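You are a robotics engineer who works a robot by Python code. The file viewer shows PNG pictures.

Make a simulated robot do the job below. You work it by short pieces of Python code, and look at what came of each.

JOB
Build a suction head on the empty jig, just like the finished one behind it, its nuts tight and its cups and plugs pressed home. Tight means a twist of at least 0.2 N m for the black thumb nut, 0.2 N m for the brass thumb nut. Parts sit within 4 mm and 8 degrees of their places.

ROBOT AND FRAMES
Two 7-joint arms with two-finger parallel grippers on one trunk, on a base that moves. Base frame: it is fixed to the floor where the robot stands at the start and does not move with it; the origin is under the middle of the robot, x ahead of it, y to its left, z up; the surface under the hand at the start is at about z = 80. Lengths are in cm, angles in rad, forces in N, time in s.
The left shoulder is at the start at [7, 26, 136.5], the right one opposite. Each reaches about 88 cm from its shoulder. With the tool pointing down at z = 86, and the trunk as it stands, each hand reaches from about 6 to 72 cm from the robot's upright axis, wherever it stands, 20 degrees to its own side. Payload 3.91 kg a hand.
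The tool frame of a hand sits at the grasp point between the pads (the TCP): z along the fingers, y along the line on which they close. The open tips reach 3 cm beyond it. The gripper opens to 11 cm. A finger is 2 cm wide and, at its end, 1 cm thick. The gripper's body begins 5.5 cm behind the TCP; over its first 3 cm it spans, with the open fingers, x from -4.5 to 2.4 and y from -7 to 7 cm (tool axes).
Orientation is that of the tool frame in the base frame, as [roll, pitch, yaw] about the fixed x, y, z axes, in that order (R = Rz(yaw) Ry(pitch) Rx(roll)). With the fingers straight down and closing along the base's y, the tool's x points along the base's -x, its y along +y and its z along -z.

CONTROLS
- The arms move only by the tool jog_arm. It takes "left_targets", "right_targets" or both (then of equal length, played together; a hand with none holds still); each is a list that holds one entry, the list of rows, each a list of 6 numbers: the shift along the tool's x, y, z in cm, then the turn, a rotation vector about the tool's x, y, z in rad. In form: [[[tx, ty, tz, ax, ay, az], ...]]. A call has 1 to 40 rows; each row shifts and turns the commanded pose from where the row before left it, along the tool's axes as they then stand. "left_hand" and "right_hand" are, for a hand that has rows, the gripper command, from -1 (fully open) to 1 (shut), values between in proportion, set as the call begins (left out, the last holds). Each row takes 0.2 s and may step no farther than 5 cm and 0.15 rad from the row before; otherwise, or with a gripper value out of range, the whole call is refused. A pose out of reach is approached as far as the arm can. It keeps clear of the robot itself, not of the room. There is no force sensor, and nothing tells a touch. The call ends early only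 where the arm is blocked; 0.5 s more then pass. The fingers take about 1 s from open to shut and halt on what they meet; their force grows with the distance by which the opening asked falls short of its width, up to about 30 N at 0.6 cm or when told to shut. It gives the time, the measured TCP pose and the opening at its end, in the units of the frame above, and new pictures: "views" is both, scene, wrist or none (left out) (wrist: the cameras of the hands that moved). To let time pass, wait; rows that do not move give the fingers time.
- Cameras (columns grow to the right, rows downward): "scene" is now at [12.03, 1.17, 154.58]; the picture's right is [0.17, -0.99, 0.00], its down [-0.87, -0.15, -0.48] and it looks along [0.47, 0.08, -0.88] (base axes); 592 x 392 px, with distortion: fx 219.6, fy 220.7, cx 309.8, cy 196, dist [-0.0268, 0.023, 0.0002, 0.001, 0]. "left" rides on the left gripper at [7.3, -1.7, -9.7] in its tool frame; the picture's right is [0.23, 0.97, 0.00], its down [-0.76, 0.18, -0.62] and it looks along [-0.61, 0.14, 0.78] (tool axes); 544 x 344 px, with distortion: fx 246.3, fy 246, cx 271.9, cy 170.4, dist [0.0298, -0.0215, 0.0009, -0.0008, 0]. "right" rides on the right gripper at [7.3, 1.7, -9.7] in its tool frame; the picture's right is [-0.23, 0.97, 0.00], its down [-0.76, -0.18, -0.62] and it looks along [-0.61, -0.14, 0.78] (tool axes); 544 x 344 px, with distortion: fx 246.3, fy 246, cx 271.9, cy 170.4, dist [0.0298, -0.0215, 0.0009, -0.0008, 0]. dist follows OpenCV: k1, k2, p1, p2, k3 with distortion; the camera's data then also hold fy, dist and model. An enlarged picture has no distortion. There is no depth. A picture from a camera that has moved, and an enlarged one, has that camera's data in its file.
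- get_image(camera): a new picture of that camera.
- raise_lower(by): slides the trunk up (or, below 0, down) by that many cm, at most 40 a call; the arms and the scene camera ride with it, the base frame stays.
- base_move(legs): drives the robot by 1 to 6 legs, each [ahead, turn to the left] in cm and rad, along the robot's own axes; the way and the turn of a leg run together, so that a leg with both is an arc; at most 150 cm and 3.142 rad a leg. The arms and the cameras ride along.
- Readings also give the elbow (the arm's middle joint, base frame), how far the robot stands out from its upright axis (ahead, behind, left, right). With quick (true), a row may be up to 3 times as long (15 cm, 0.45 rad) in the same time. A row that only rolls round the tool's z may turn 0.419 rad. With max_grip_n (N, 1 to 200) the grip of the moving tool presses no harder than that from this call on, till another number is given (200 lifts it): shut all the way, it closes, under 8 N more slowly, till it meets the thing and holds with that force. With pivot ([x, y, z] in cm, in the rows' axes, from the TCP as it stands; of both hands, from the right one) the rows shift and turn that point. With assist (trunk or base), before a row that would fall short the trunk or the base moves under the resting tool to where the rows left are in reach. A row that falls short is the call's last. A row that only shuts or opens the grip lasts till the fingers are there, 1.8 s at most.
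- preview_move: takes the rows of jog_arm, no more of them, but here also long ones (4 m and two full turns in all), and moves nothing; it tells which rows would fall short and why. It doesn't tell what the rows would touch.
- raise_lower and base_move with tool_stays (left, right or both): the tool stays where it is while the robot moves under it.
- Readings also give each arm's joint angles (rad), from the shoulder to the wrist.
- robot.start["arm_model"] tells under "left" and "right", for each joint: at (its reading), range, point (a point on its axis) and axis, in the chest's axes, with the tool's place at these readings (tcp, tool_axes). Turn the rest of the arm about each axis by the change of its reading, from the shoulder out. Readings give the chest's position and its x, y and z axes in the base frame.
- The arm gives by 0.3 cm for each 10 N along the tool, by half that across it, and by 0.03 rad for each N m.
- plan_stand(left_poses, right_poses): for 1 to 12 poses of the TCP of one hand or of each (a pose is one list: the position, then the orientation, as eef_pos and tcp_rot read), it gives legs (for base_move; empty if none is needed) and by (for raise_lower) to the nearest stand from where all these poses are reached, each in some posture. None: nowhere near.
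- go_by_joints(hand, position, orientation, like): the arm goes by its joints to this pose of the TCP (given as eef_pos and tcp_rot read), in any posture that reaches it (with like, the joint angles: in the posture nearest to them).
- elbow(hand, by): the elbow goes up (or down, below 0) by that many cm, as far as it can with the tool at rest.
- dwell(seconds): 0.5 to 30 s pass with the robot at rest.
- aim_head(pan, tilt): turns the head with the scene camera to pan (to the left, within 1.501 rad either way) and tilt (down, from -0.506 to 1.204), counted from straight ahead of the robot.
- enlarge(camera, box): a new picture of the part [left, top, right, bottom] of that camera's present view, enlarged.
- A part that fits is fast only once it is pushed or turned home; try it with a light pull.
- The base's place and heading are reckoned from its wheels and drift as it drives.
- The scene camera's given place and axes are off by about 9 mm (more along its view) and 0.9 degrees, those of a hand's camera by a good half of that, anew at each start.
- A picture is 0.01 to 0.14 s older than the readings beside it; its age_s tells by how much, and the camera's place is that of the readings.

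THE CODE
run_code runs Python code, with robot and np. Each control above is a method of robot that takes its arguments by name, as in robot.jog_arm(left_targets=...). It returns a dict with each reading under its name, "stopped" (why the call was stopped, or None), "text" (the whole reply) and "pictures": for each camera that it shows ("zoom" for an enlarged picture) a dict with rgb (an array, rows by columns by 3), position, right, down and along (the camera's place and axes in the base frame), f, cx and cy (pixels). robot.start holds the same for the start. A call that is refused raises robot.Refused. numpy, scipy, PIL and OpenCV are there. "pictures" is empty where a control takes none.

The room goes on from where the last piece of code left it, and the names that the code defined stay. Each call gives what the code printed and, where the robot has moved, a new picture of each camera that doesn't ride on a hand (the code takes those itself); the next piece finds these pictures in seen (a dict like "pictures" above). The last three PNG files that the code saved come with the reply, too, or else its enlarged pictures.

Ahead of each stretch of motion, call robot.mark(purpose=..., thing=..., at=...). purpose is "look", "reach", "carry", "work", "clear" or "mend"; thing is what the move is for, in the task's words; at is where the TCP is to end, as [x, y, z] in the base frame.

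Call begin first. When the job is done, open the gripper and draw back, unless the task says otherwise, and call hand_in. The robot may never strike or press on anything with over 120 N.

Request:
begin()

```text
The code runs in /workdir/runs/start0.
time_s: 0.0
left_eef_pos: [54.04, 37.53, 103.47]
left_tcp_rot: [3.141, 0.0, 3.141]
left_finger_gap: 10.99
left_joint angles: [1.484, -0.326, 1.651, 1.539, 1.461, -0.079, -2.782]
left_elbow: [43.68, 16.76, 133.12]
right_eef_pos: [61.06, -16.76, 103.48]
right_tcp_rot: [3.141, 0.001, -3.141]
right_finger_gap: 10.99
right_joint angles: [1.58, 0.248, -1.862, 1.196, -1.304, 0.113, 2.532]
right_elbow: [44.06, -32.33, 135.98]
trunk travel left (down, up): [-87.5, 6.5]
robot x, y, heading: [-0.27, -0.04, 0.0]
stands out: [66.4, 28.4, 44.6, 40.4]
chest position: [-0.03, -0.02, 136.49]
chest axes: [[1.0, 0.0, -0.0002], [0.0, 1.0, 0.0], [0.0002, 0.0, 1.0]]
head pan, tilt: [0.166, 1.075]
at 0 s; pictures: scene
```

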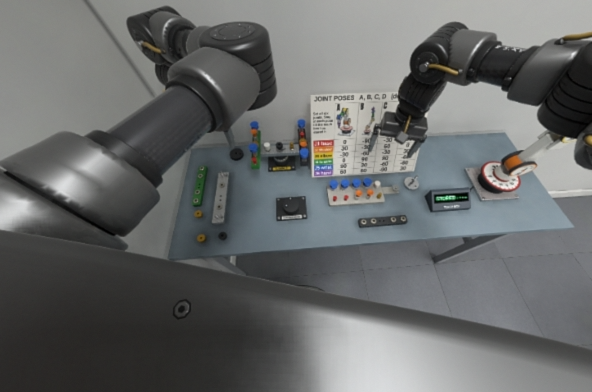

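```python
import numpy as np, json
from PIL import Image
print(robot.start.keys())
print(robot.start['text'])
for k,v in robot.start['pictures']['scene'].items():
    if k!='rgb': print(k,v)
print(robot.start['arm_model'])
def save(p,name,scale=1):
    im=Image.fromarray(p['rgb'])
    if scale!=1: im=im.resize((im.width*scale,im.height*scale),Image.LANCZOS)
    im.save(name)
z=robot.enlarge(camera='scene',box=[170,110,330,260])
print(z['text'])
save(z['pictures']['zoom'],'z0.png')
l=robot.get_image(camera='left'); save(l['pictures']['left'],'l0.png',2)
r=robot.get_image(camera='right'); save(r['pictures']['right'],'r0.png',2)
```

```text
dict_keys(['stopped', 'text', 'time_s', 'left_eef_pos', 'left_tcp_rot', 'left_finger_gap', 'left_joint angles', 'left_elbow', 'right_eef_pos', 'right_tcp_rot', 'right_finger_gap', 'right_joint angles', 'right_elbow', 'trunk travel left (down, up)', 'robot x, y, heading', 'stands out', 'chest position', 'chest axes', 'head pan, tilt', 'pictures', 'arm_model'])
time_s: 0.0
left_eef_pos: [54.04, 37.53, 103.47]
left_tcp_rot: [3.141, 0.0, 3.141]
left_finger_gap: 10.99
left_joint angles: [1.484, -0.326, 1.651, 1.539, 1.461, -0.079, -2.782]
left_elbow: [43.68, 16.76, 133.12]
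right_eef_pos: [61.06, -16.76, 103.48]
right_tcp_rot: [3.141, 0.001, -3.141]
right_finger_gap: 10.99
right_joint angles: [1.58, 0.248, -1.862, 1.196, -1.304, 0.113, 2.532]
right_elbow: [44.06, -32.33, 135.98]
trunk travel left (down, up): [-87.5, 6.5]
robot x, y, heading: [-0.27, -0.04, 0.0]
stands out: [66.4, 28.4, 44.6, 40.4]
chest position: [-0.03, -0.02, 136.49]
chest axes: [[1.0, 0.0, -0.0002], [0.0, 1.0, 0.0], [0.0002, 0.0, 1.0]]
head pan, tilt: [0.166, 1.075]
position [ 12.03   1.17 154.58]
right [ 0.1651 -0.9863  0.    ]
down [-0.8675 -0.1453 -0.4757]
along [ 0.4691  0.0786 -0.8796]
f 219.6
cx 309.8
cy 196.0
fy 220.7
dist [-0.0268  0.023   0.0002  0.001   0.    ]
model radial
age_s 0.045
{'left': {'at': [1.48336, -0.32655, 1.65091, 1.53886, 1.45997, -0.07941, -2.78205], 'range': [[-1.15192, 2.96706], [-0.40143, 2.56563], [-2.56563, 2.56563], [0.03491, 2.51327], [-1.46608, 1.46608], [-2.00713, 2.00713], [-3.00197, 3.00197]], 'point': [[6.97, 18.78, 0.01], [6.97, 26.01, 0.01], [17.68, 22.37, -0.93], [43.64, 16.81, -3.45], [54.46, 37.38, -6.25], [53.88, 37.6, -13.98], [53.89, 37.6, -19.48]], 'axis': [[0.0, -1.0, 0.0], [0.0872, 0.0, 0.9962], [-0.9436, 0.3207, 0.0826], [0.1124, 0.0757, 0.9908], [-0.9331, 0.3507, 0.0791], [0.3518, 0.9361, 0.0001], [-0.0002, 0.0, 1.0]], 'slides': [False, False, False, False, False, False, False], 'tcp': [53.89, 37.6, -32.98], 'tool_axes': [[-1.0, 0.0, -0.0002], [0.0, 1.0, 0.0], [0.0002, 0.0, -1.0]]}, 'right': {'at': [1.57952, 0.24819, -1.86174, 1.19538, -1.30394, 0.11257, 2.53195], 'range': [[-1.15192, 2.96706], [-0.40143, 2.56563], [-2.56563, 2.56563], [0.03491, 2.51327], [-1.46608, 1.46608], [-2.00713, 2.00713], [-3.00197, 3.00197]], 'point': [[6.97, -18.78, 0.01], [6.97, -26.02, 0.01], [17.97, -28.8, 0.11], [44.39, -32.43, -0.55], [60.29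, -16.23, -6.27], [61.01, -16.73, -13.98], [61.01, -16.73, -19.48]], 'axis': [[0.0, -1.0, 0.0], [0.0089, 0.0, -1.0], [0.9693, -0.2456, 0.0087], [0.0619, 0.2781, 0.9586], [0.8147, -0.5689, 0.1125], [0.5725, 0.8199, 0.0002], [0.0002, 0.0001, -1.0]], 'slides': [False, False, False, False, False, False, False], 'tcp': [61.01, -16.73, -32.98], 'tool_axes': [[-1.0, 0.0, -0.0002], [0.0, 1.0, 0.0001], [0.0002, 0.0001, -1.0]]}}
2.61 times; it has an f, cx and cy of its own
at 0 s; pictures: z0.png, l0.png, r0.png
```

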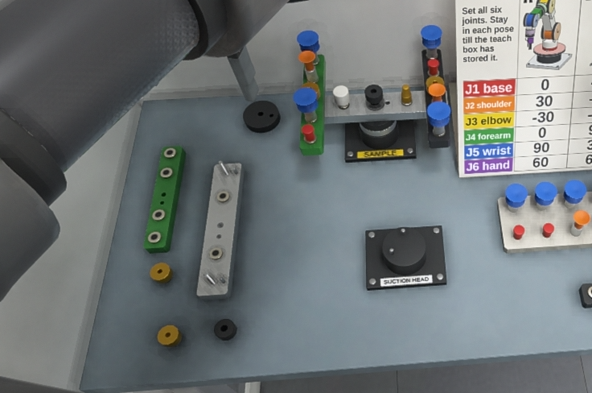

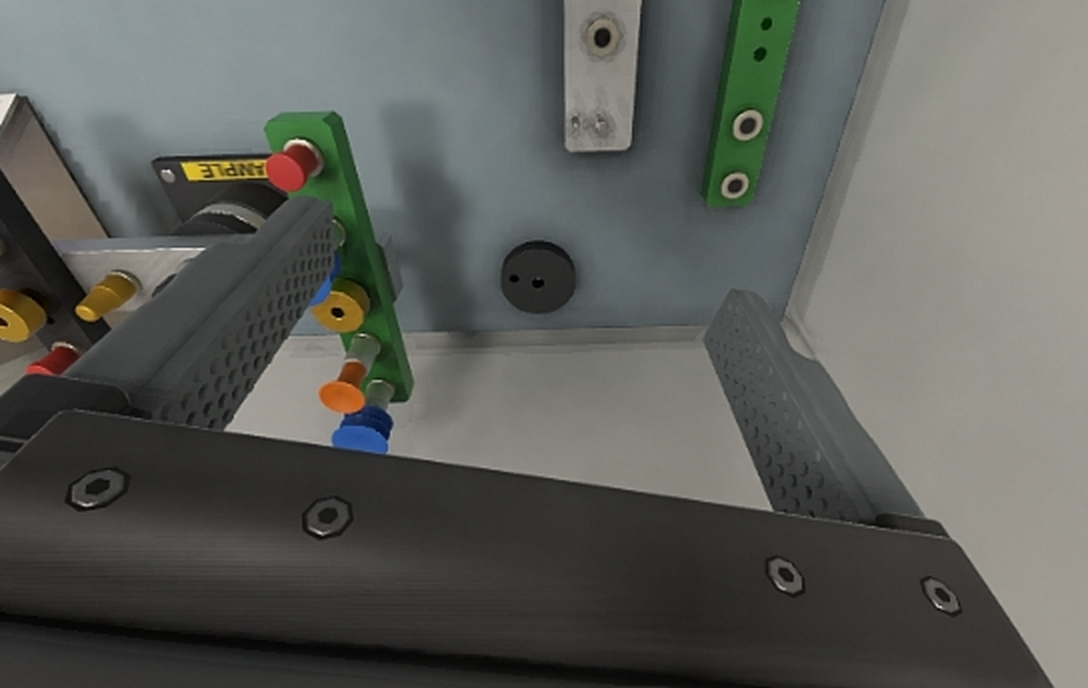

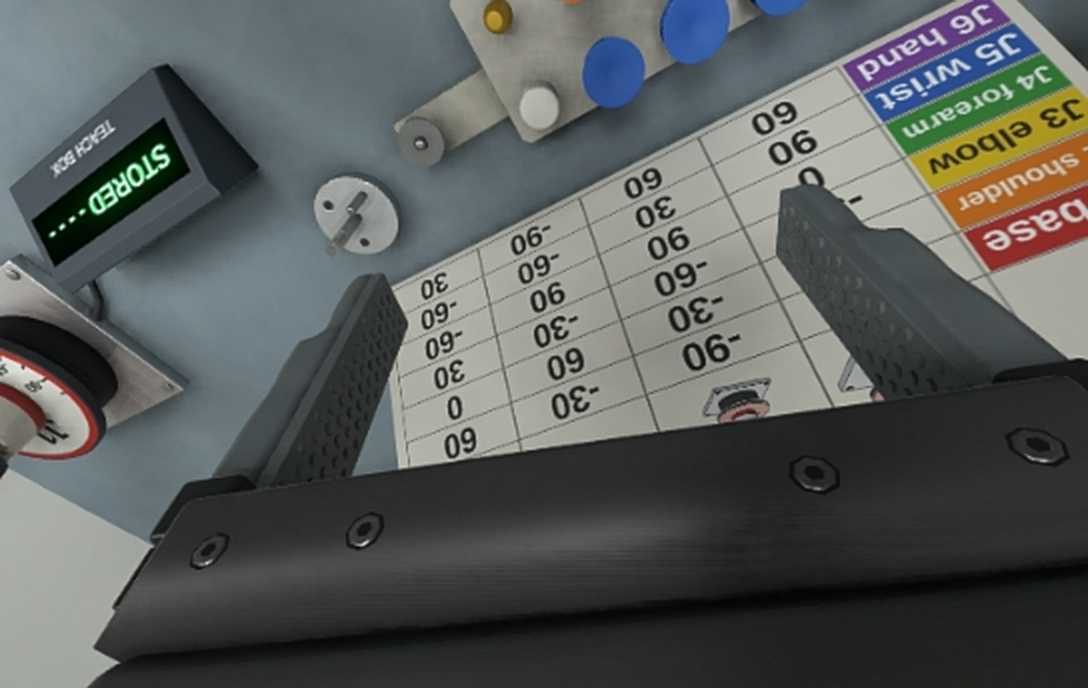

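```python
def zoom(cam,box,name=None,scale=2):
    z=robot.enlarge(camera=cam,box=box)
    p=z['pictures']['zoom']
    if name: save(p,name,scale)
    return p
Z={}
Z['sample']=zoom('scene',[240,112,320,180],'a.png')
Z['tray']=zoom('scene',[322,168,422,234],'b.png')
Z['left']=zoom('scene',[182,160,246,250],'c.png')
for k,p in Z.items(): print(k,p['rgb'].shape,{a:b for a,b in p.items() if a!='rgb'})
```

```text
sample (393, 592, 3) {'position': array([ 12.03,   1.17, 154.58]), 'right': array([ 0.1651, -0.9863,  0.    ]), 'down': array([-0.8675, -0.1453, -0.4757]), 'along': array([ 0.4691,  0.0786, -0.8796]), 'f': 1264.9, 'cx': 469.0, 'cy': 484.3, 'age_s': 0.045}
tray (393, 592, 3) {'position': array([ 12.03,   1.17, 154.58]), 'right': array([ 0.1651, -0.9863,  0.    ]), 'down': array([-0.8675, -0.1453, -0.4757]), 'along': array([ 0.4691,  0.0786, -0.8796]), 'f': 1293.2, 'cx': -71.8, 'cy': 166.9, 'age_s': 0.045}
left (393, 592, 3) {'position': array([ 12.03,   1.17, 154.58]), 'right': array([ 0.1651, -0.9863,  0.    ]), 'down': array([-0.8675, -0.1453, -0.4757]), 'along': array([ 0.4691,  0.0786, -0.8796]), 'f': 954.2, 'cx': 715.2, 'cy': 157.1, 'age_s': 0.045}
at 0 s; pictures: a.png, b.png, c.png
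```

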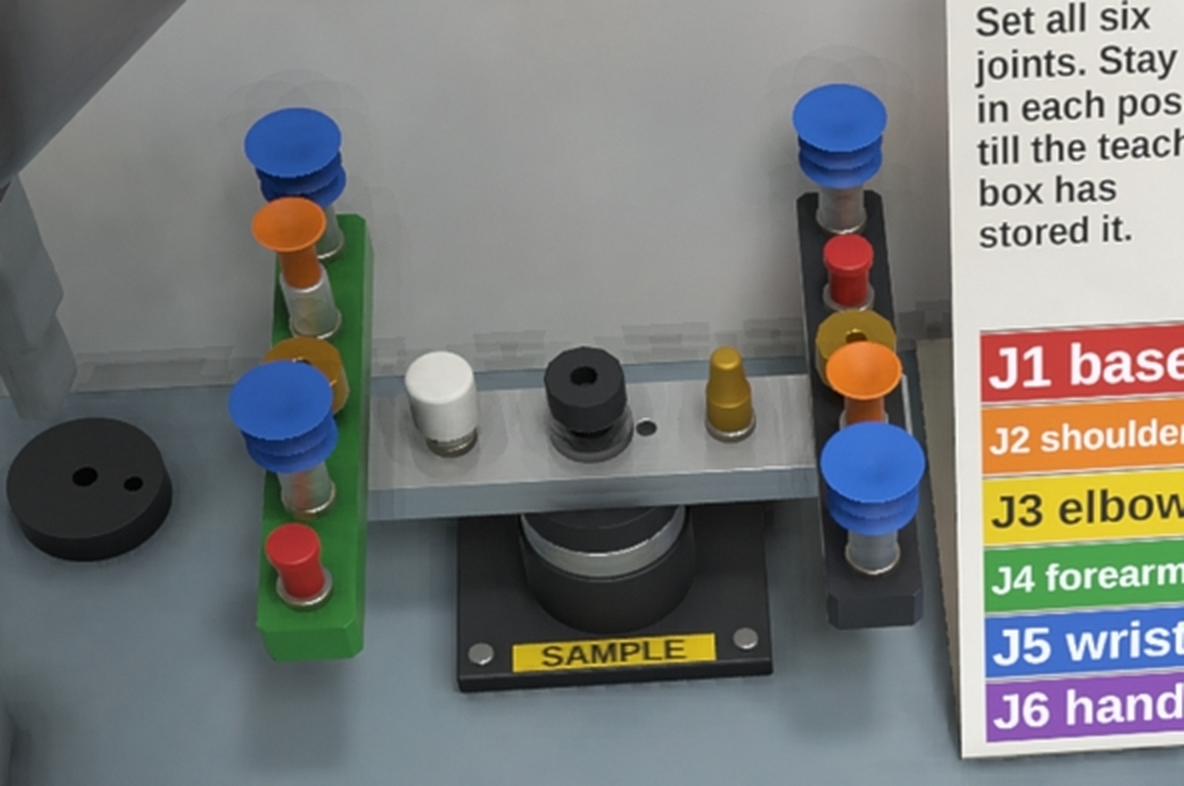

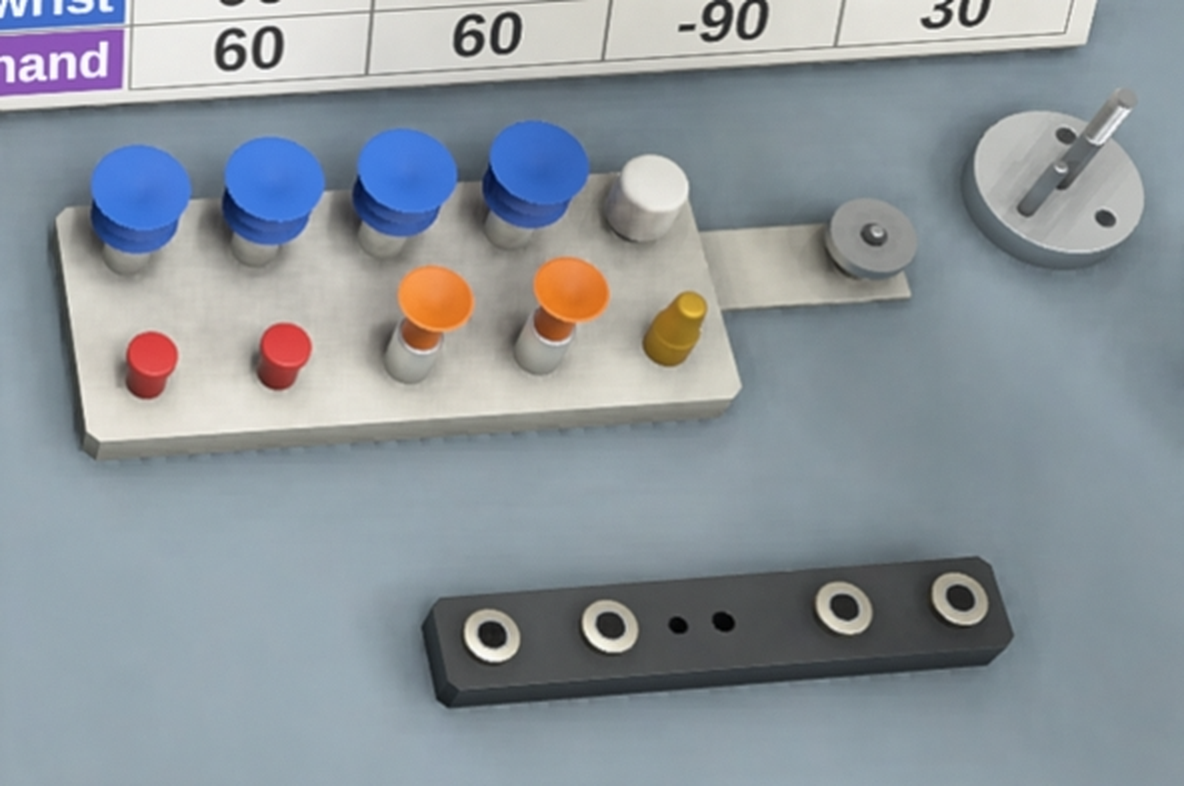

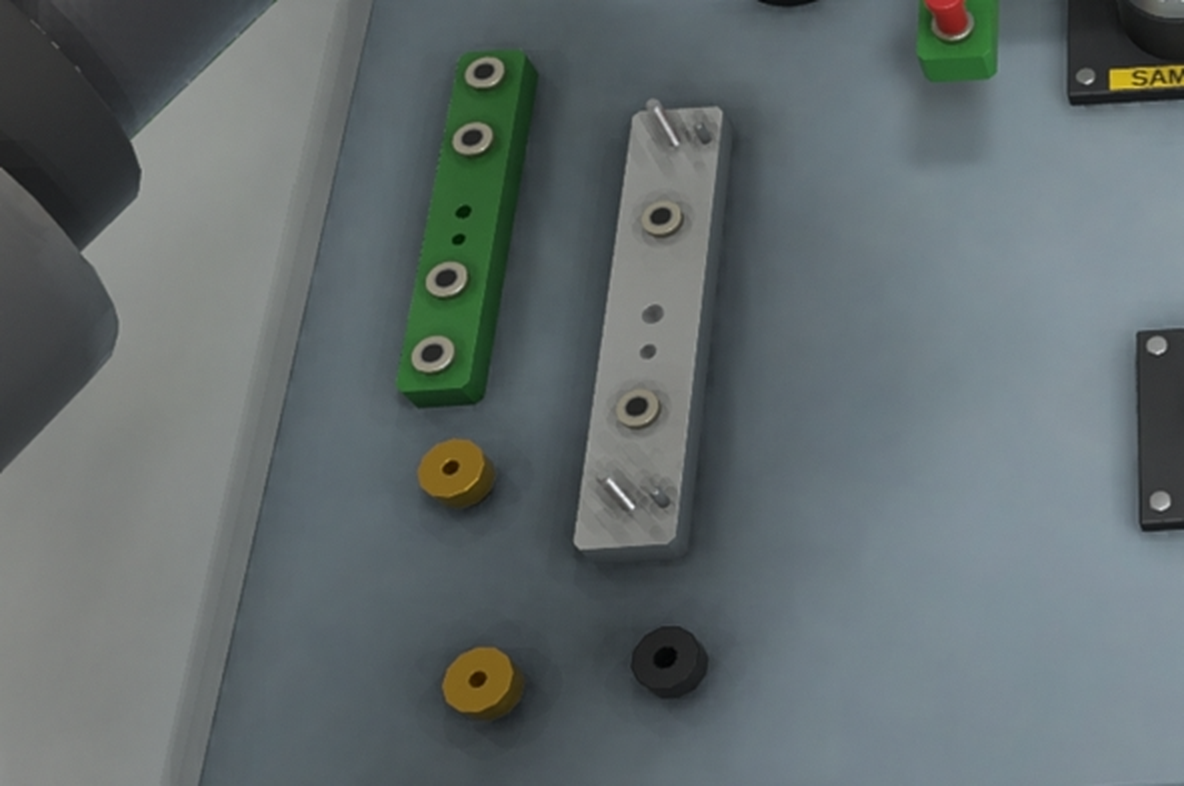

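```python
Z['jig']=zoom('scene',[262,188,322,228],'a.png')
Z['flange']=zoom('scene',[380,166,432,200],'b.png')
Z['smid']=zoom('scene',[258,138,308,176],'c.png')
```

```text
at 0 s; pictures: a.png, b.png, c.png
```

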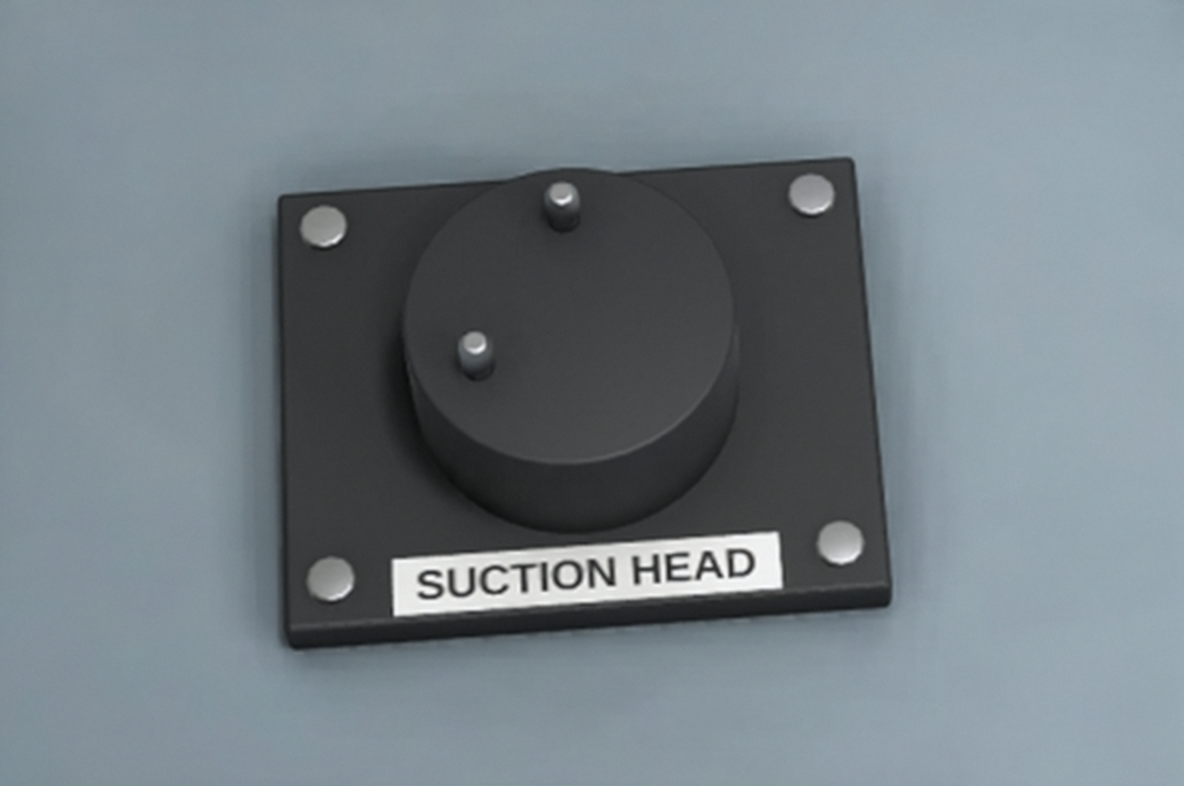

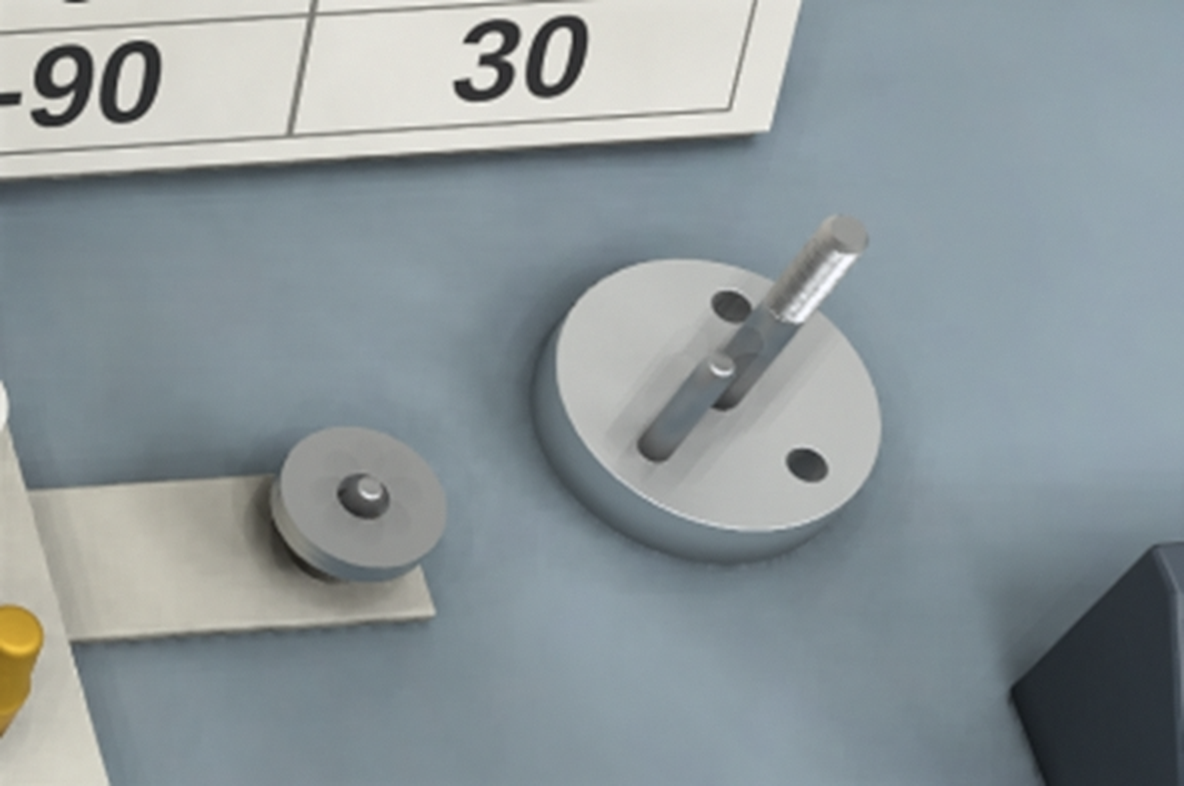

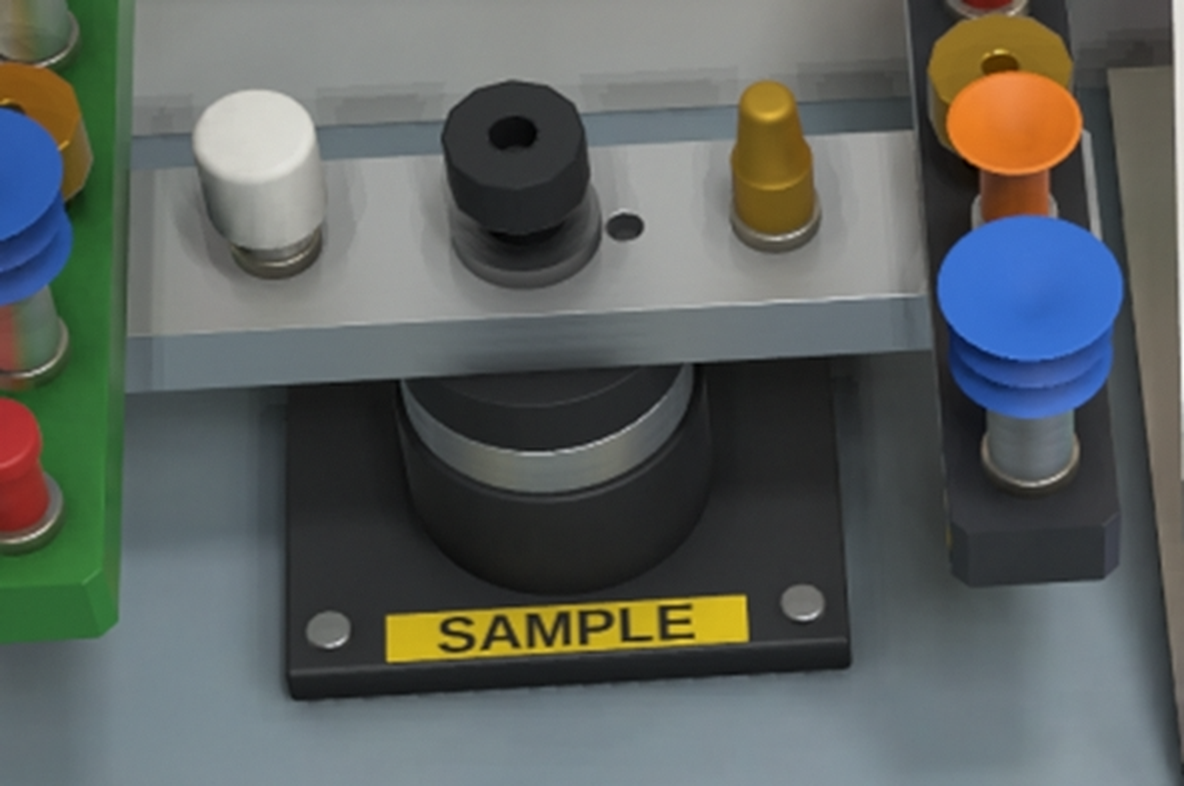

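```python
import cv2
from scipy.spatial.transform import Rotation as Rot
np.set_printoptions(precision=3,suppress=True,linewidth=150)
def Rcam(p): return np.array([p['right'],p['down'],p['along']]).T
def ray(p,uv):
    fy=p.get('fy',p['f'])
    K=np.array([[p['f'],0,p['cx']],[0,fy,p['cy']],[0,0,1.]])
    if 'dist' in p:
        x,y=cv2.undistortPoints(np.array([[uv]],float),K,np.array(p['dist'],float))[0,0]
    else:
        x,y=(uv[0]-p['cx'])/p['f'],(uv[1]-p['cy'])/fy
    d=Rcam(p)@np.array([x,y,1.]); return np.array(p['position']),d/np.linalg.norm(d)
def atz(p,uv,z):
    o,d=ray(p,uv); return o+d*(z-o[2])/d[2]
def h(p,u,v,z): return atz(p,((u-.5)/2,(v-.5)/2),z)
print('jig plate corners'); 
for uv in [(281,196),(853,157),(890,585),(287,628)]: print(h(Z['jig'],*uv,80.8))
print('jig bottom',h(Z['jig'],292,648,80),h(Z['jig'],890,605,80))
for z in [83,84]:
  print('jig top',z,h(Z['jig'],568,315,z),'pins',h(Z['jig'],563,215,z),h(Z['jig'],477,365,z), h(Z['jig'],404,325,z),h(Z['jig'],734,305,z))
print('flange',[h(Z['flange'],*uv,81.2) for uv in [(722,395),(655,447),(731,306),(807,465)]])
print('washer',h(Z['flange'],363,497,82))
print('tray',[h(Z['tray'],*uv,81.2) for uv in [(125,258),(255,250),(382,242),(508,235),(635,228),(146,383),(278,375),(408,367),(538,358),(668,350)]])
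print('black bar',[h(Z['tray'],*uv,81.6) for uv in [(492,635),(610,626),(678,625),(723,622),(844,608),(960,598)]])
print('green bar',[h(Z['left'],*uv,81.6) for uv in [(484,72),(472,138),(463,211),(458,239),(446,278),(432,353)]])
print('beam',[h(Z['left'],*uv,81.4) for uv in [(675,143),(703,138),(661,217),(652,313),(648,351),(637,407),(630,508),(664,502)]])
print('nuts',[h(Z['left'],*uv,81.6) for uv in [(451,467),(478,679),(665,657)]])
print('spacer',h(Z['sample'],85,476,81.2),h(Z['sample'],133,484,81.2))
print('sample plate',h(Z['smid'],292,698,80),h(Z['smid'],850,666,80))
print(l['pictures']['left'].keys(), {k:v for k,v in l['pictures']['left'].items() if k!='rgb'})
print(l['text'])
```

```text
jig plate corners
[48.426 20.251 80.8  ]
[51.092  9.511 80.8  ]
[42.383  7.27  80.8  ]
[39.722 18.019 80.8  ]
jig bottom [39.651 18.017 80.   ] [42.318  7.268 80.   ]
jig top 83 [45.795 13.869 83.   ] pins [47.82 14.39 83.  ] [44.518 15.305 83.   ] [45.095 16.808 83.   ] [46.503 10.886 83.   ]
jig top 84 [45.323 13.692 84.   ] pins [47.32  14.206 84.   ] [44.064 15.107 84.   ] [44.633 16.59  84.   ] [46.021 10.751 84.   ]
flange [array([ 63.464, -30.908,  81.2  ]), array([ 62.192, -29.708,  81.2  ]), array([ 65.369, -31.162,  81.2  ]), array([ 62.254, -32.28 ,  81.2  ])]
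washer [ 59.809 -24.423  82.   ]
tray [array([55.419, -0.471, 81.2  ]), array([56.426, -4.645, 81.2  ]), array([57.419, -8.737, 81.2  ]), array([ 58.372, -12.811,  81.2  ]), array([ 59.334, -16.931,  81.2  ]), array([50.945, -1.669, 81.2  ]), array([51.928, -5.801, 81.2  ]), array([52.905, -9.883, 81.2  ]), array([ 53.921, -13.977,  81.2  ]), array([ 54.904, -18.087,  81.2  ])]
black bar [array([ 43.94 , -12.919,  81.6  ]), array([ 44.822, -16.423,  81.6  ]), array([ 45.194, -18.45 ,  81.6  ]), array([ 45.517, -19.792,  81.6  ]), array([ 46.585, -23.409,  81.6  ]), array([ 47.499, -26.892,  81.6  ])]
green bar [array([56.356, 53.422, 81.6  ]), array([52.773, 52.496, 81.6  ]), array([49.001, 51.324, 81.6  ]), array([47.585, 50.956, 81.6  ]), array([45.615, 50.671, 81.6  ]), array([42.011, 49.755, 81.6  ])]
beam [array([54.16 , 43.351, 81.4  ]), array([54.635, 42.18 , 81.4  ]), array([50.27 , 42.579, 81.4  ]), array([45.532, 41.23 , 81.4  ]), array([43.724, 40.735, 81.4  ]), array([41.093, 40.239, 81.4  ]), array([36.635, 38.857, 81.4  ]), array([37.123, 37.566, 81.4  ])]
nuts [array([37.092, 46.779, 81.6  ]), array([28.655, 42.032, 81.6  ]), array([30.73 , 35.082, 81.6  ])]
spacer [66.35  42.172 81.2  ] [66.282 40.309 81.2  ]
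sample plate [60.098 26.49  80.   ] [62.689 15.689 80.   ]
dict_keys(['position', 'right', 'down', 'along', 'f', 'cx', 'cy', 'fy', 'dist', 'model', 'age_s', 'rgb']) {'position': array([ 46.69,  35.76, 113.22]), 'right': array([-0.227,  0.974,  0.001]), 'down': array([0.762, 0.177, 0.623]), 'along': array([ 0.606,  0.142, -0.782]), 'f': 246.3, 'cx': 271.9, 'cy': 170.4, 'fy': 246.0, 'dist': array([ 0.03 , -0.021,  0.001, -0.001,  0.   ]), 'model': 'radial', 'age_s': 0.049}
taken
at 0 s; pictures: none, as the robot has not moved
```

```python
save(robot.get_image(camera='scene')['pictures']['scene'],'a.png',2)
Z['L0a']=zoom('left',[0,30,240,240],'b.png')
Z['R0a']=zoom('right',[140,0,340,135],'c.png')
```

```text
at 0 s; pictures: a.png, b.png, c.png
```

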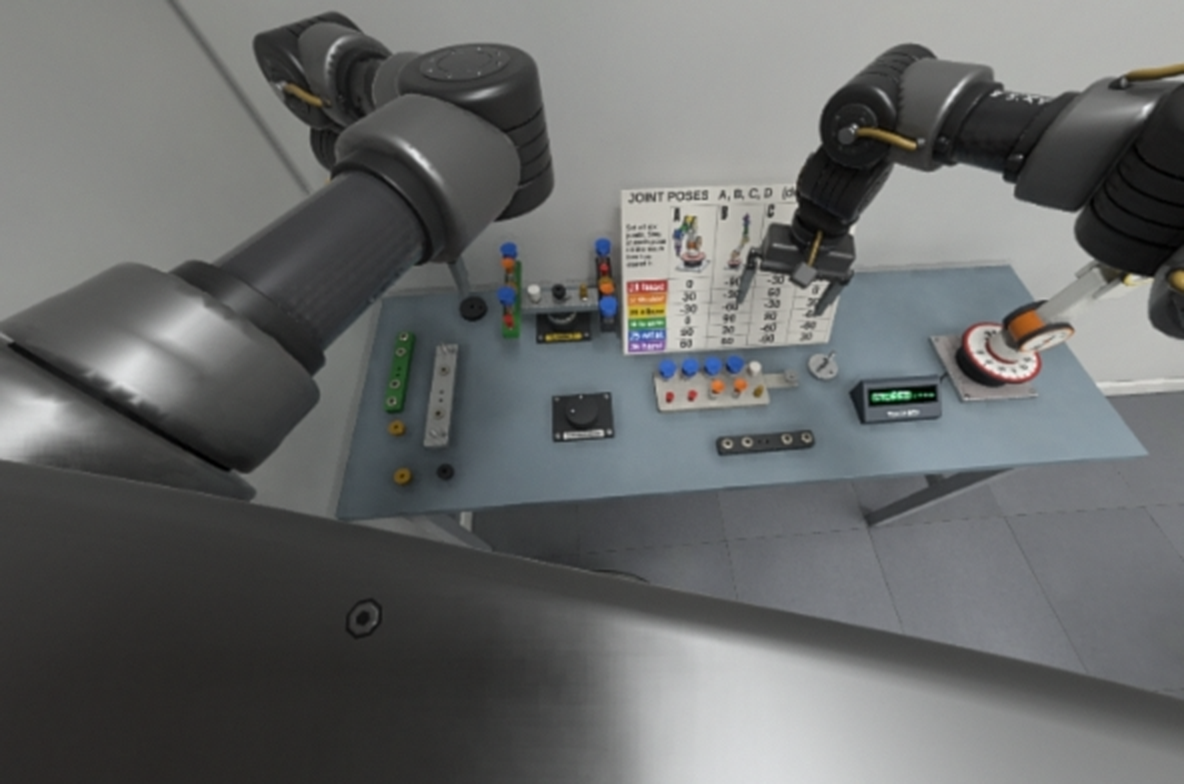

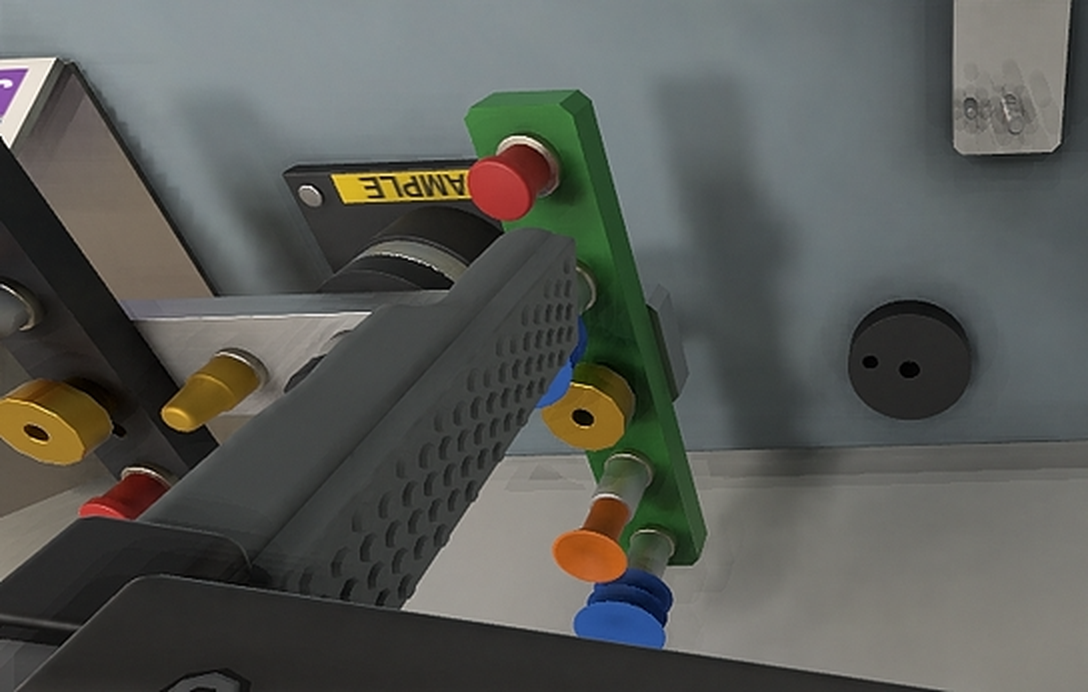

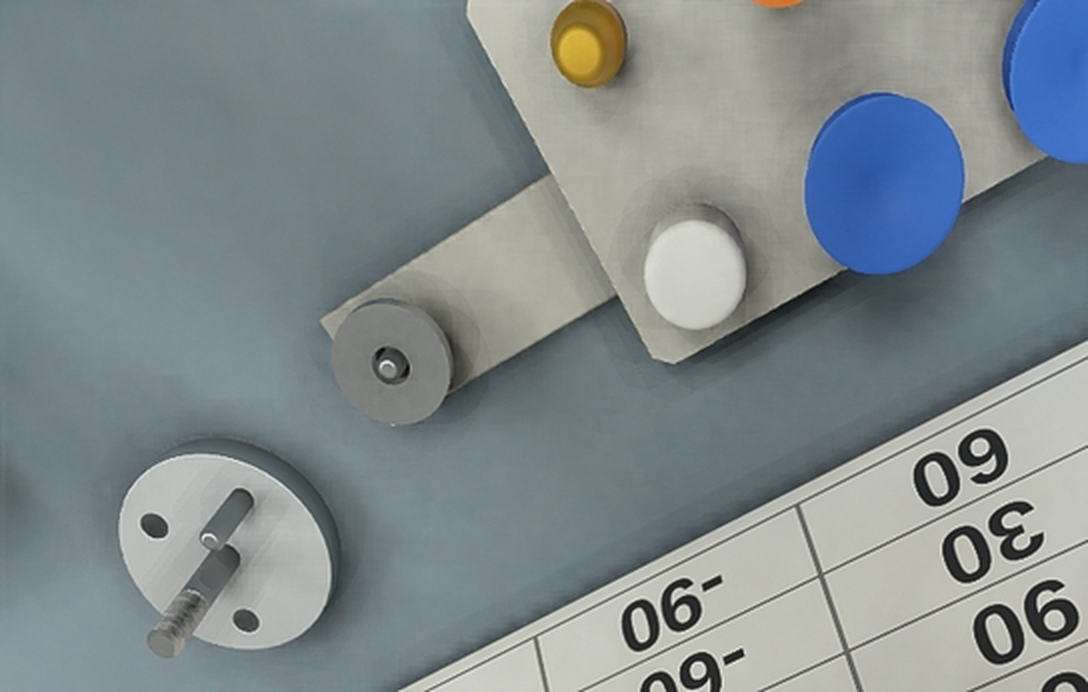

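```python
S0=robot.start['pictures']['scene']; L0=l['pictures']['left']; R0=r['pictures']['right']
th=np.radians(13.9); U=np.array([np.cos(th),np.sin(th),0]); V=np.array([-np.sin(th),np.cos(th),0]); J=np.array([45.6,13.8,0])
def T(p): d=np.array(p)-J; return np.array([d@U,d@V,p[2]])
for uv in [(385,297),(337,518),(1147,455),(1008,266)]: print('table corner',h(S0,*uv,80),T(h(S0,*uv,80)))
for uv in [(785,315),(885,0),(500,335)]: print('table L',T(h(L0,*uv,80)))
# wall corner line
def h2(p,u,v): return ray(p,((u-.5)/2,(v-.5)/2))
def tri(rays):
    A=np.zeros((3,3));b=np.zeros(3)
    for o,d in rays:
        M=np.eye(3)-np.outer(d,d);A+=M;b+=M@o
    x=np.linalg.solve(A,b)
    return x,[float(np.linalg.norm(np.cross(x-o,d))) for o,d in rays]
for uv in [(167,2),(240,100),(310,192)]:
    o,d=h2(S0,*uv); print('corner dir scene',T(o),d@U,d@V,(d@V)/(d@U))
for uv in [(830,375),(900,470),(1050,690)]:
    o,d=h2(L0,*uv); print('corner dir left',T(o),d@U,d@V,(d@V)/(d@U))
print('floor left wall',T(h(S0,472,520,0)),T(h(S0,462,520,8)))
print('floor back wall',T(h(S0,1110,396,0)),T(h(S0,1180,391,0)))
print('board',T(h(S0,624,354,80)),T(h(S0,830,343,80)))
for nm,p in dict(flange=[63.5,-30.9,83.5],washer=[59.8,-24.4,84.5],jig=[45.6,13.8,88],jigL=[45,23,95]).items():
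    print(nm,T(p),robot.plan_stand(right_poses=[p+[np.pi,0,np.pi]])['text'])
for nm,p in dict(spacer=[66.3,42.2,83.5],green=[49,51.3,83.5],nut=[28.6,42,83.5],jig=[45.6,13.8,88]).items():
    print(nm,T(p),robot.plan_stand(left_poses=[p+[np.pi,0,np.pi]])['text'])
```

```text
table corner [66.743 62.943 80.   ] [32.329 42.625 80.   ]
table corner [20.316 51.002 80.   ] [-15.607  42.187  80.   ]
table corner [ 54.876 -86.392  80.   ] [-15.064 -99.487  80.   ]
table corner [ 98.926 -74.508  80.   ] [ 30.55  -98.532  80.   ]
table L [30.263 40.574 80.   ]
table L [ 8.853 39.902 80.   ]
table L [32.031 16.955 80.   ]
corner dir scene [-35.621  -4.196 154.58 ] 0.7874896356874319 0.5485471893374805 0.6965770271485938
corner dir scene [-35.621  -4.196 154.58 ] 0.7581473540216754 0.529398275518743 0.6982788671760074
corner dir scene [-35.621  -4.196 154.58 ] 0.7101314203095519 0.4910712303061969 0.6915216201701582
corner dir left [  6.333  21.055 113.22 ] 0.5910305484312983 0.4910596180153946 0.8308531924766924
corner dir left [  6.333  21.055 113.22 ] 0.6640803590023332 0.5611345537878613 0.8449798976600809
corner dir left [  6.333  21.055 113.22 ] 0.743372678845963 0.6348386813994483 0.8539978660299884
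floor left wall [ 1.697 44.602  0.   ] [ 0.007 45.381  8.   ]
floor back wall [  31.314 -204.114    0.   ] [  31.548 -230.457    0.   ]
board [13.329 -8.744 80.   ] [ 12.799 -51.353  80.   ]
flange [  6.638 -47.691  83.5  ] legs: [[7.5, 0.0]]
by: -10.0
washer [  4.607 -40.493  84.5  ] legs: []
by: -20.0
jig [ 0.  0. 88.] legs: [[0.0, 0.262]]
by: -10.0
jigL [ 1.628  9.075 95.   ] legs: [[0.0, -1.571], [-7.5, 0.0], [0.0, 1.833]]
by: 0.0
spacer [26.916 22.596 83.5  ] legs: [[15.0, 0.0]]
by: -10.0
green [12.309 35.585 83.5  ] legs: []
by: -10.0
nut [-9.728 31.458 83.5  ] legs: []
by: 0.0
jig [ 0.  0. 88.] legs: []
by: 0.0
at 0 s; pictures: scene
```

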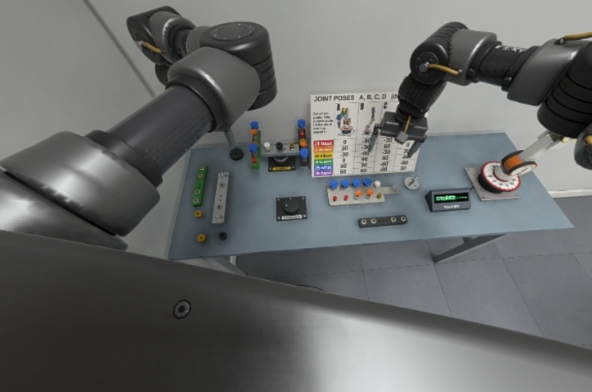

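```python
Z['wall']=zoom('scene',[150,130,260,280],'a.png')
Z['L0b']=zoom('left',[240,0,460,180],'b.png')
Z['Rh']=zoom('scene',[350,40,480,170],'c.png')
```

```text
at 0 s; pictures: a.png, b.png, c.png
```

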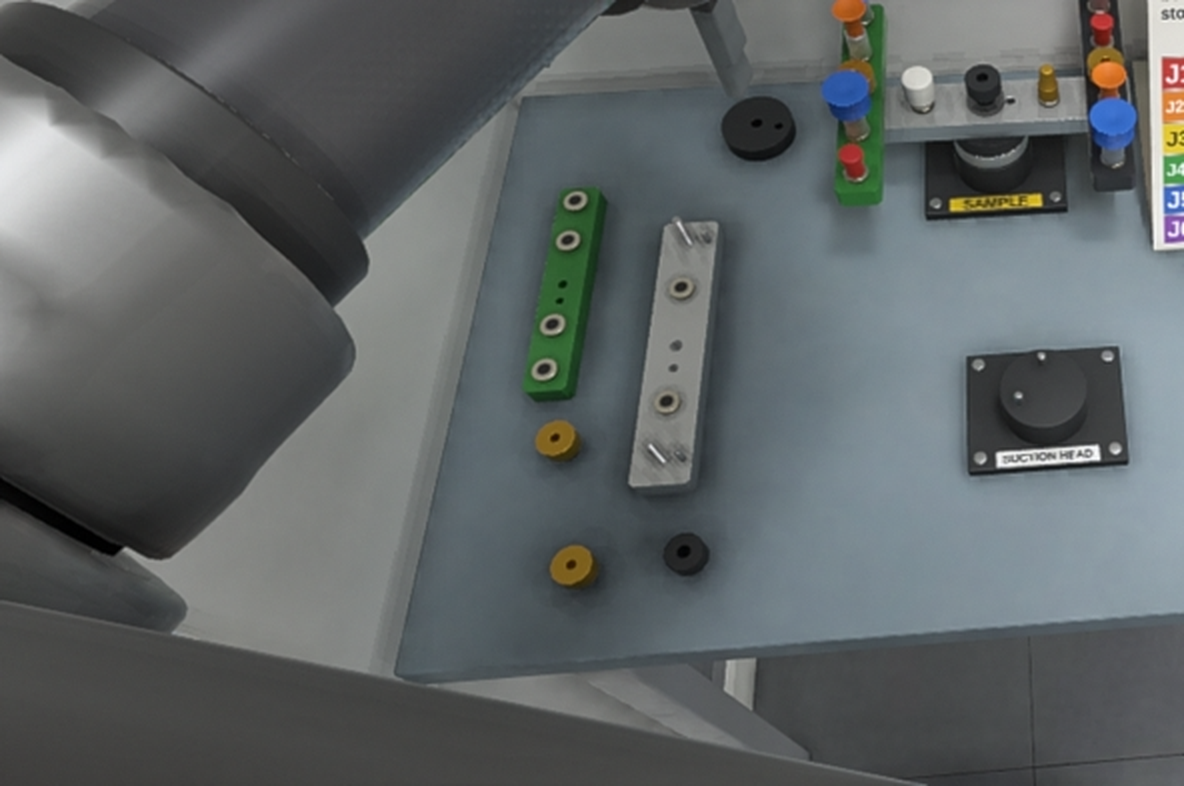

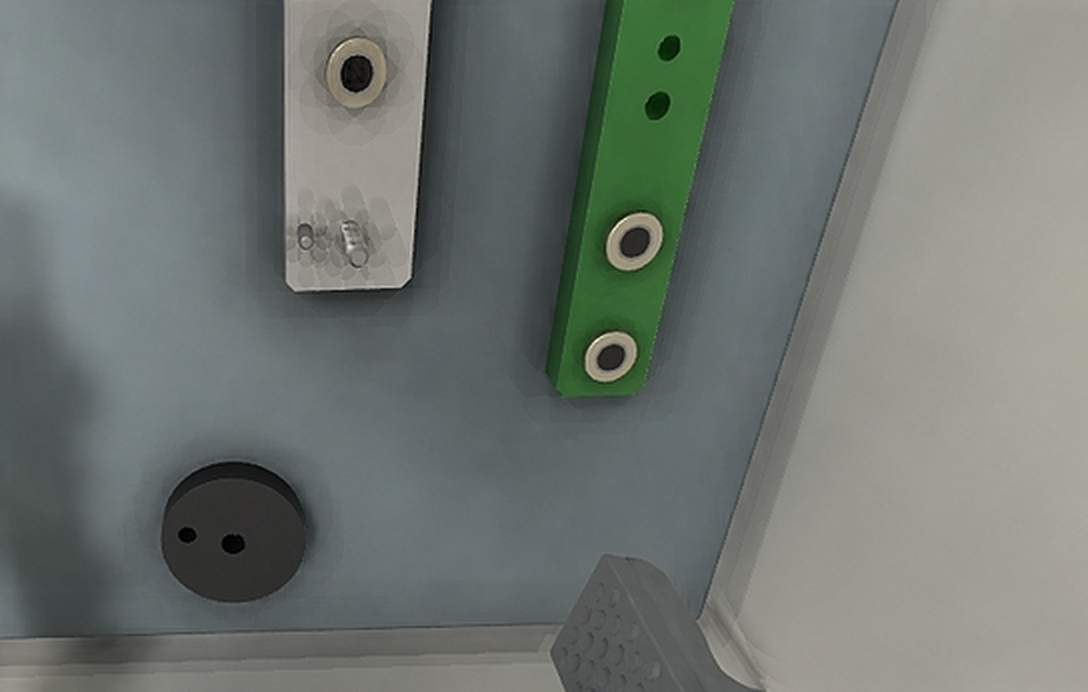

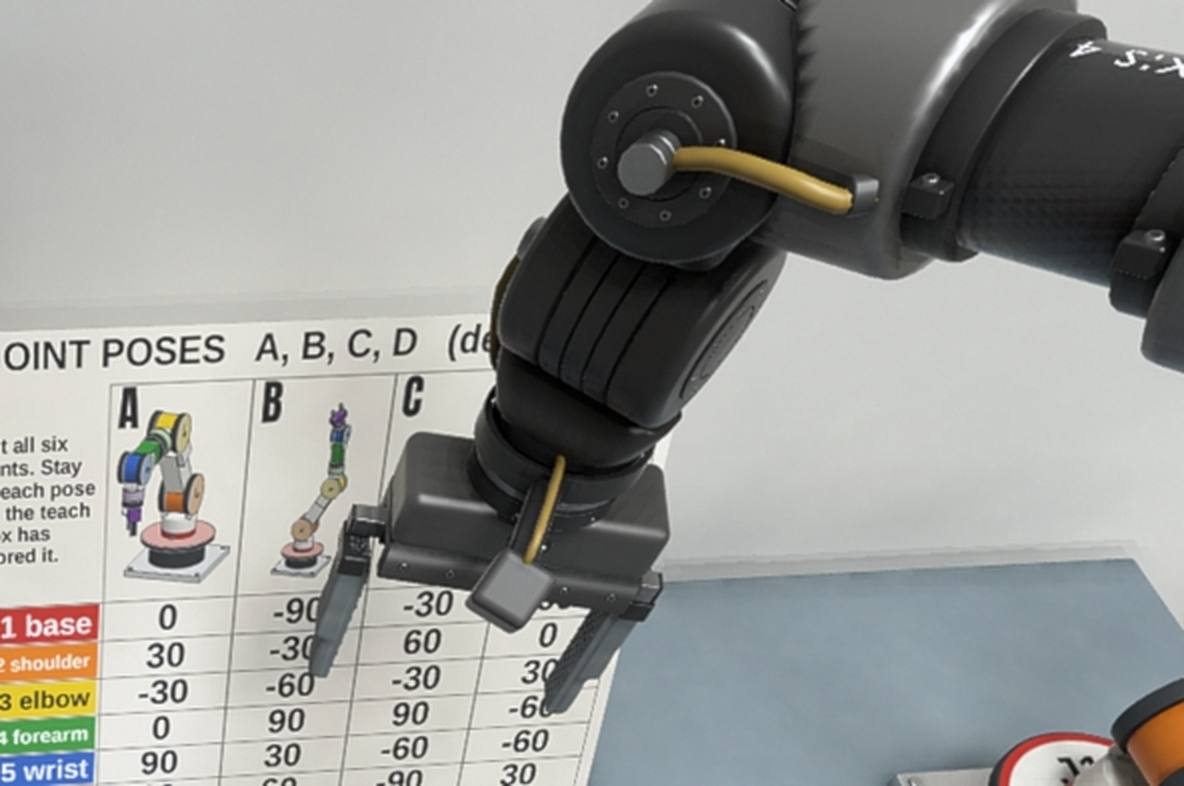

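```python
from scipy.optimize import least_squares
AM=robot.start['arm_model']
def rotv(a,t):
    a=np.array(a,float);a=a/np.linalg.norm(a)
    K=np.array([[0,-a[2],a[1]],[a[2],0,-a[0]],[-a[1],a[0],0]])
    return np.eye(3)+np.sin(t)*K+(1-np.cos(t))*K@K
def fk(hand,q,allp=False):
    m=AM[hand];R=np.eye(3);t=np.zeros(3);pts=[];axs=[]
    for i in range(7):
        p=np.array(m['point'][i]);pts.append(R@p+t);axs.append(R@np.array(m['axis'][i]))
        Ri=rotv(m['axis'][i],q[i]-m['at'][i])
        t=t+R@(p-Ri@p);R=R@Ri
    P=R@np.array(m['tcp'])+t;Rt=R@np.array(m['tool_axes']).T
    return (P,Rt,np.array(pts),np.array(axs)) if allp else (P,Rt)
def Rz(a): return rotv([0,0,1],a)
RD=np.array([[-1,0,0],[0,1,0],[0,0,-1.]])
def Rdown(yaw,tilt=0):
    # yaw: turn from the start orientation; tilt>0: fingers point ahead (away from camera side)
    return Rz(yaw)@rotv([0,1,0],-tilt)@RD
def ik(hand,P,Rt,q0,w=0.02,marg=0.03):
    rg=np.array(AM[hand]['range']);lo=rg[:,0]+marg;hi=rg[:,1]-marg
    q0=np.clip(q0,lo+1e-4,hi-1e-4)
    def f(q):
        p,R=fk(hand,q)
        return np.r_[p-P,20*Rot.from_matrix(R@Rt.T).as_rotvec(),w*(q-q0)]
    s=least_squares(f,q0,bounds=(lo,hi),max_nfev=60)
    return s.x,np.linalg.norm(s.fun[:6])
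for hand in ['left','right']:
    P,R,pts,axs=fk(hand,np.zeros(7),True); print(hand,P,R,pts,axs,sep='\n')
def TW(u,v,z): return J+u*U+v*V+np.array([0,0,z])
print(robot.preview_move(right_targets=[[[15,25,10,0,0,0]]])['text'])
print(robot.preview_move(right_targets=[[[-2,-14,18,0,0,0]]])['text'])
print(robot.preview_move(left_targets=[[[8,-24,10,0,0,0]]])['text'])
```

```text
left
[  6.976  26.013 -87.785]
[[-1.  0.  0.]
 [ 0.  1.  0.]
 [-0.  0. -1.]]
[[  6.97   18.78    0.01 ]
 [  6.97   26.01    0.01 ]
 [  6.969  26.011 -11.341]
 [ 10.08   26.011 -37.827]
 [  6.978  26.014 -61.03 ]
 [  6.985  26.013 -68.785]
 [  6.977  26.011 -74.285]]
[[ 0. -1.  0.]
 [ 1.  0.  0.]
 [-0. -0.  1.]
 [-0. -1. -0.]
 [ 1. -0.  0.]
 [-0. -1. -0.]
 [-0. -0.  1.]]
right
[  7.002 -26.005 -87.795]
[[-1.  0.  0.]
 [ 0.  1.  0.]
 [-0.  0. -1.]]
[[  6.97  -18.78    0.01 ]
 [  6.97  -26.02    0.01 ]
 [  6.974 -26.013 -11.336]
 [ 10.082 -26.004 -37.831]
 [  6.996 -26.008 -61.036]
 [  6.996 -26.007 -68.795]
 [  6.999 -26.006 -74.295]]
[[ 0. -1.  0.]
 [-1.  0. -0.]
 [ 0.  0. -1.]
 [ 0. -1. -0.]
 [-1. -0. -0.]
 [ 0. -1. -0.]
 [ 0.  0. -1.]]
every row is in reach
every row is in reach
left hand would fall short: row 1 (row 1: joint 2, 3 at its end (1 is at the shoulder); short by 13.0 cm and 0.0 rad; another posture of the arm reaches the last pose; with assist the robot looks for a place from which the rows are in reach)
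at 0 s; pictures: scene
```

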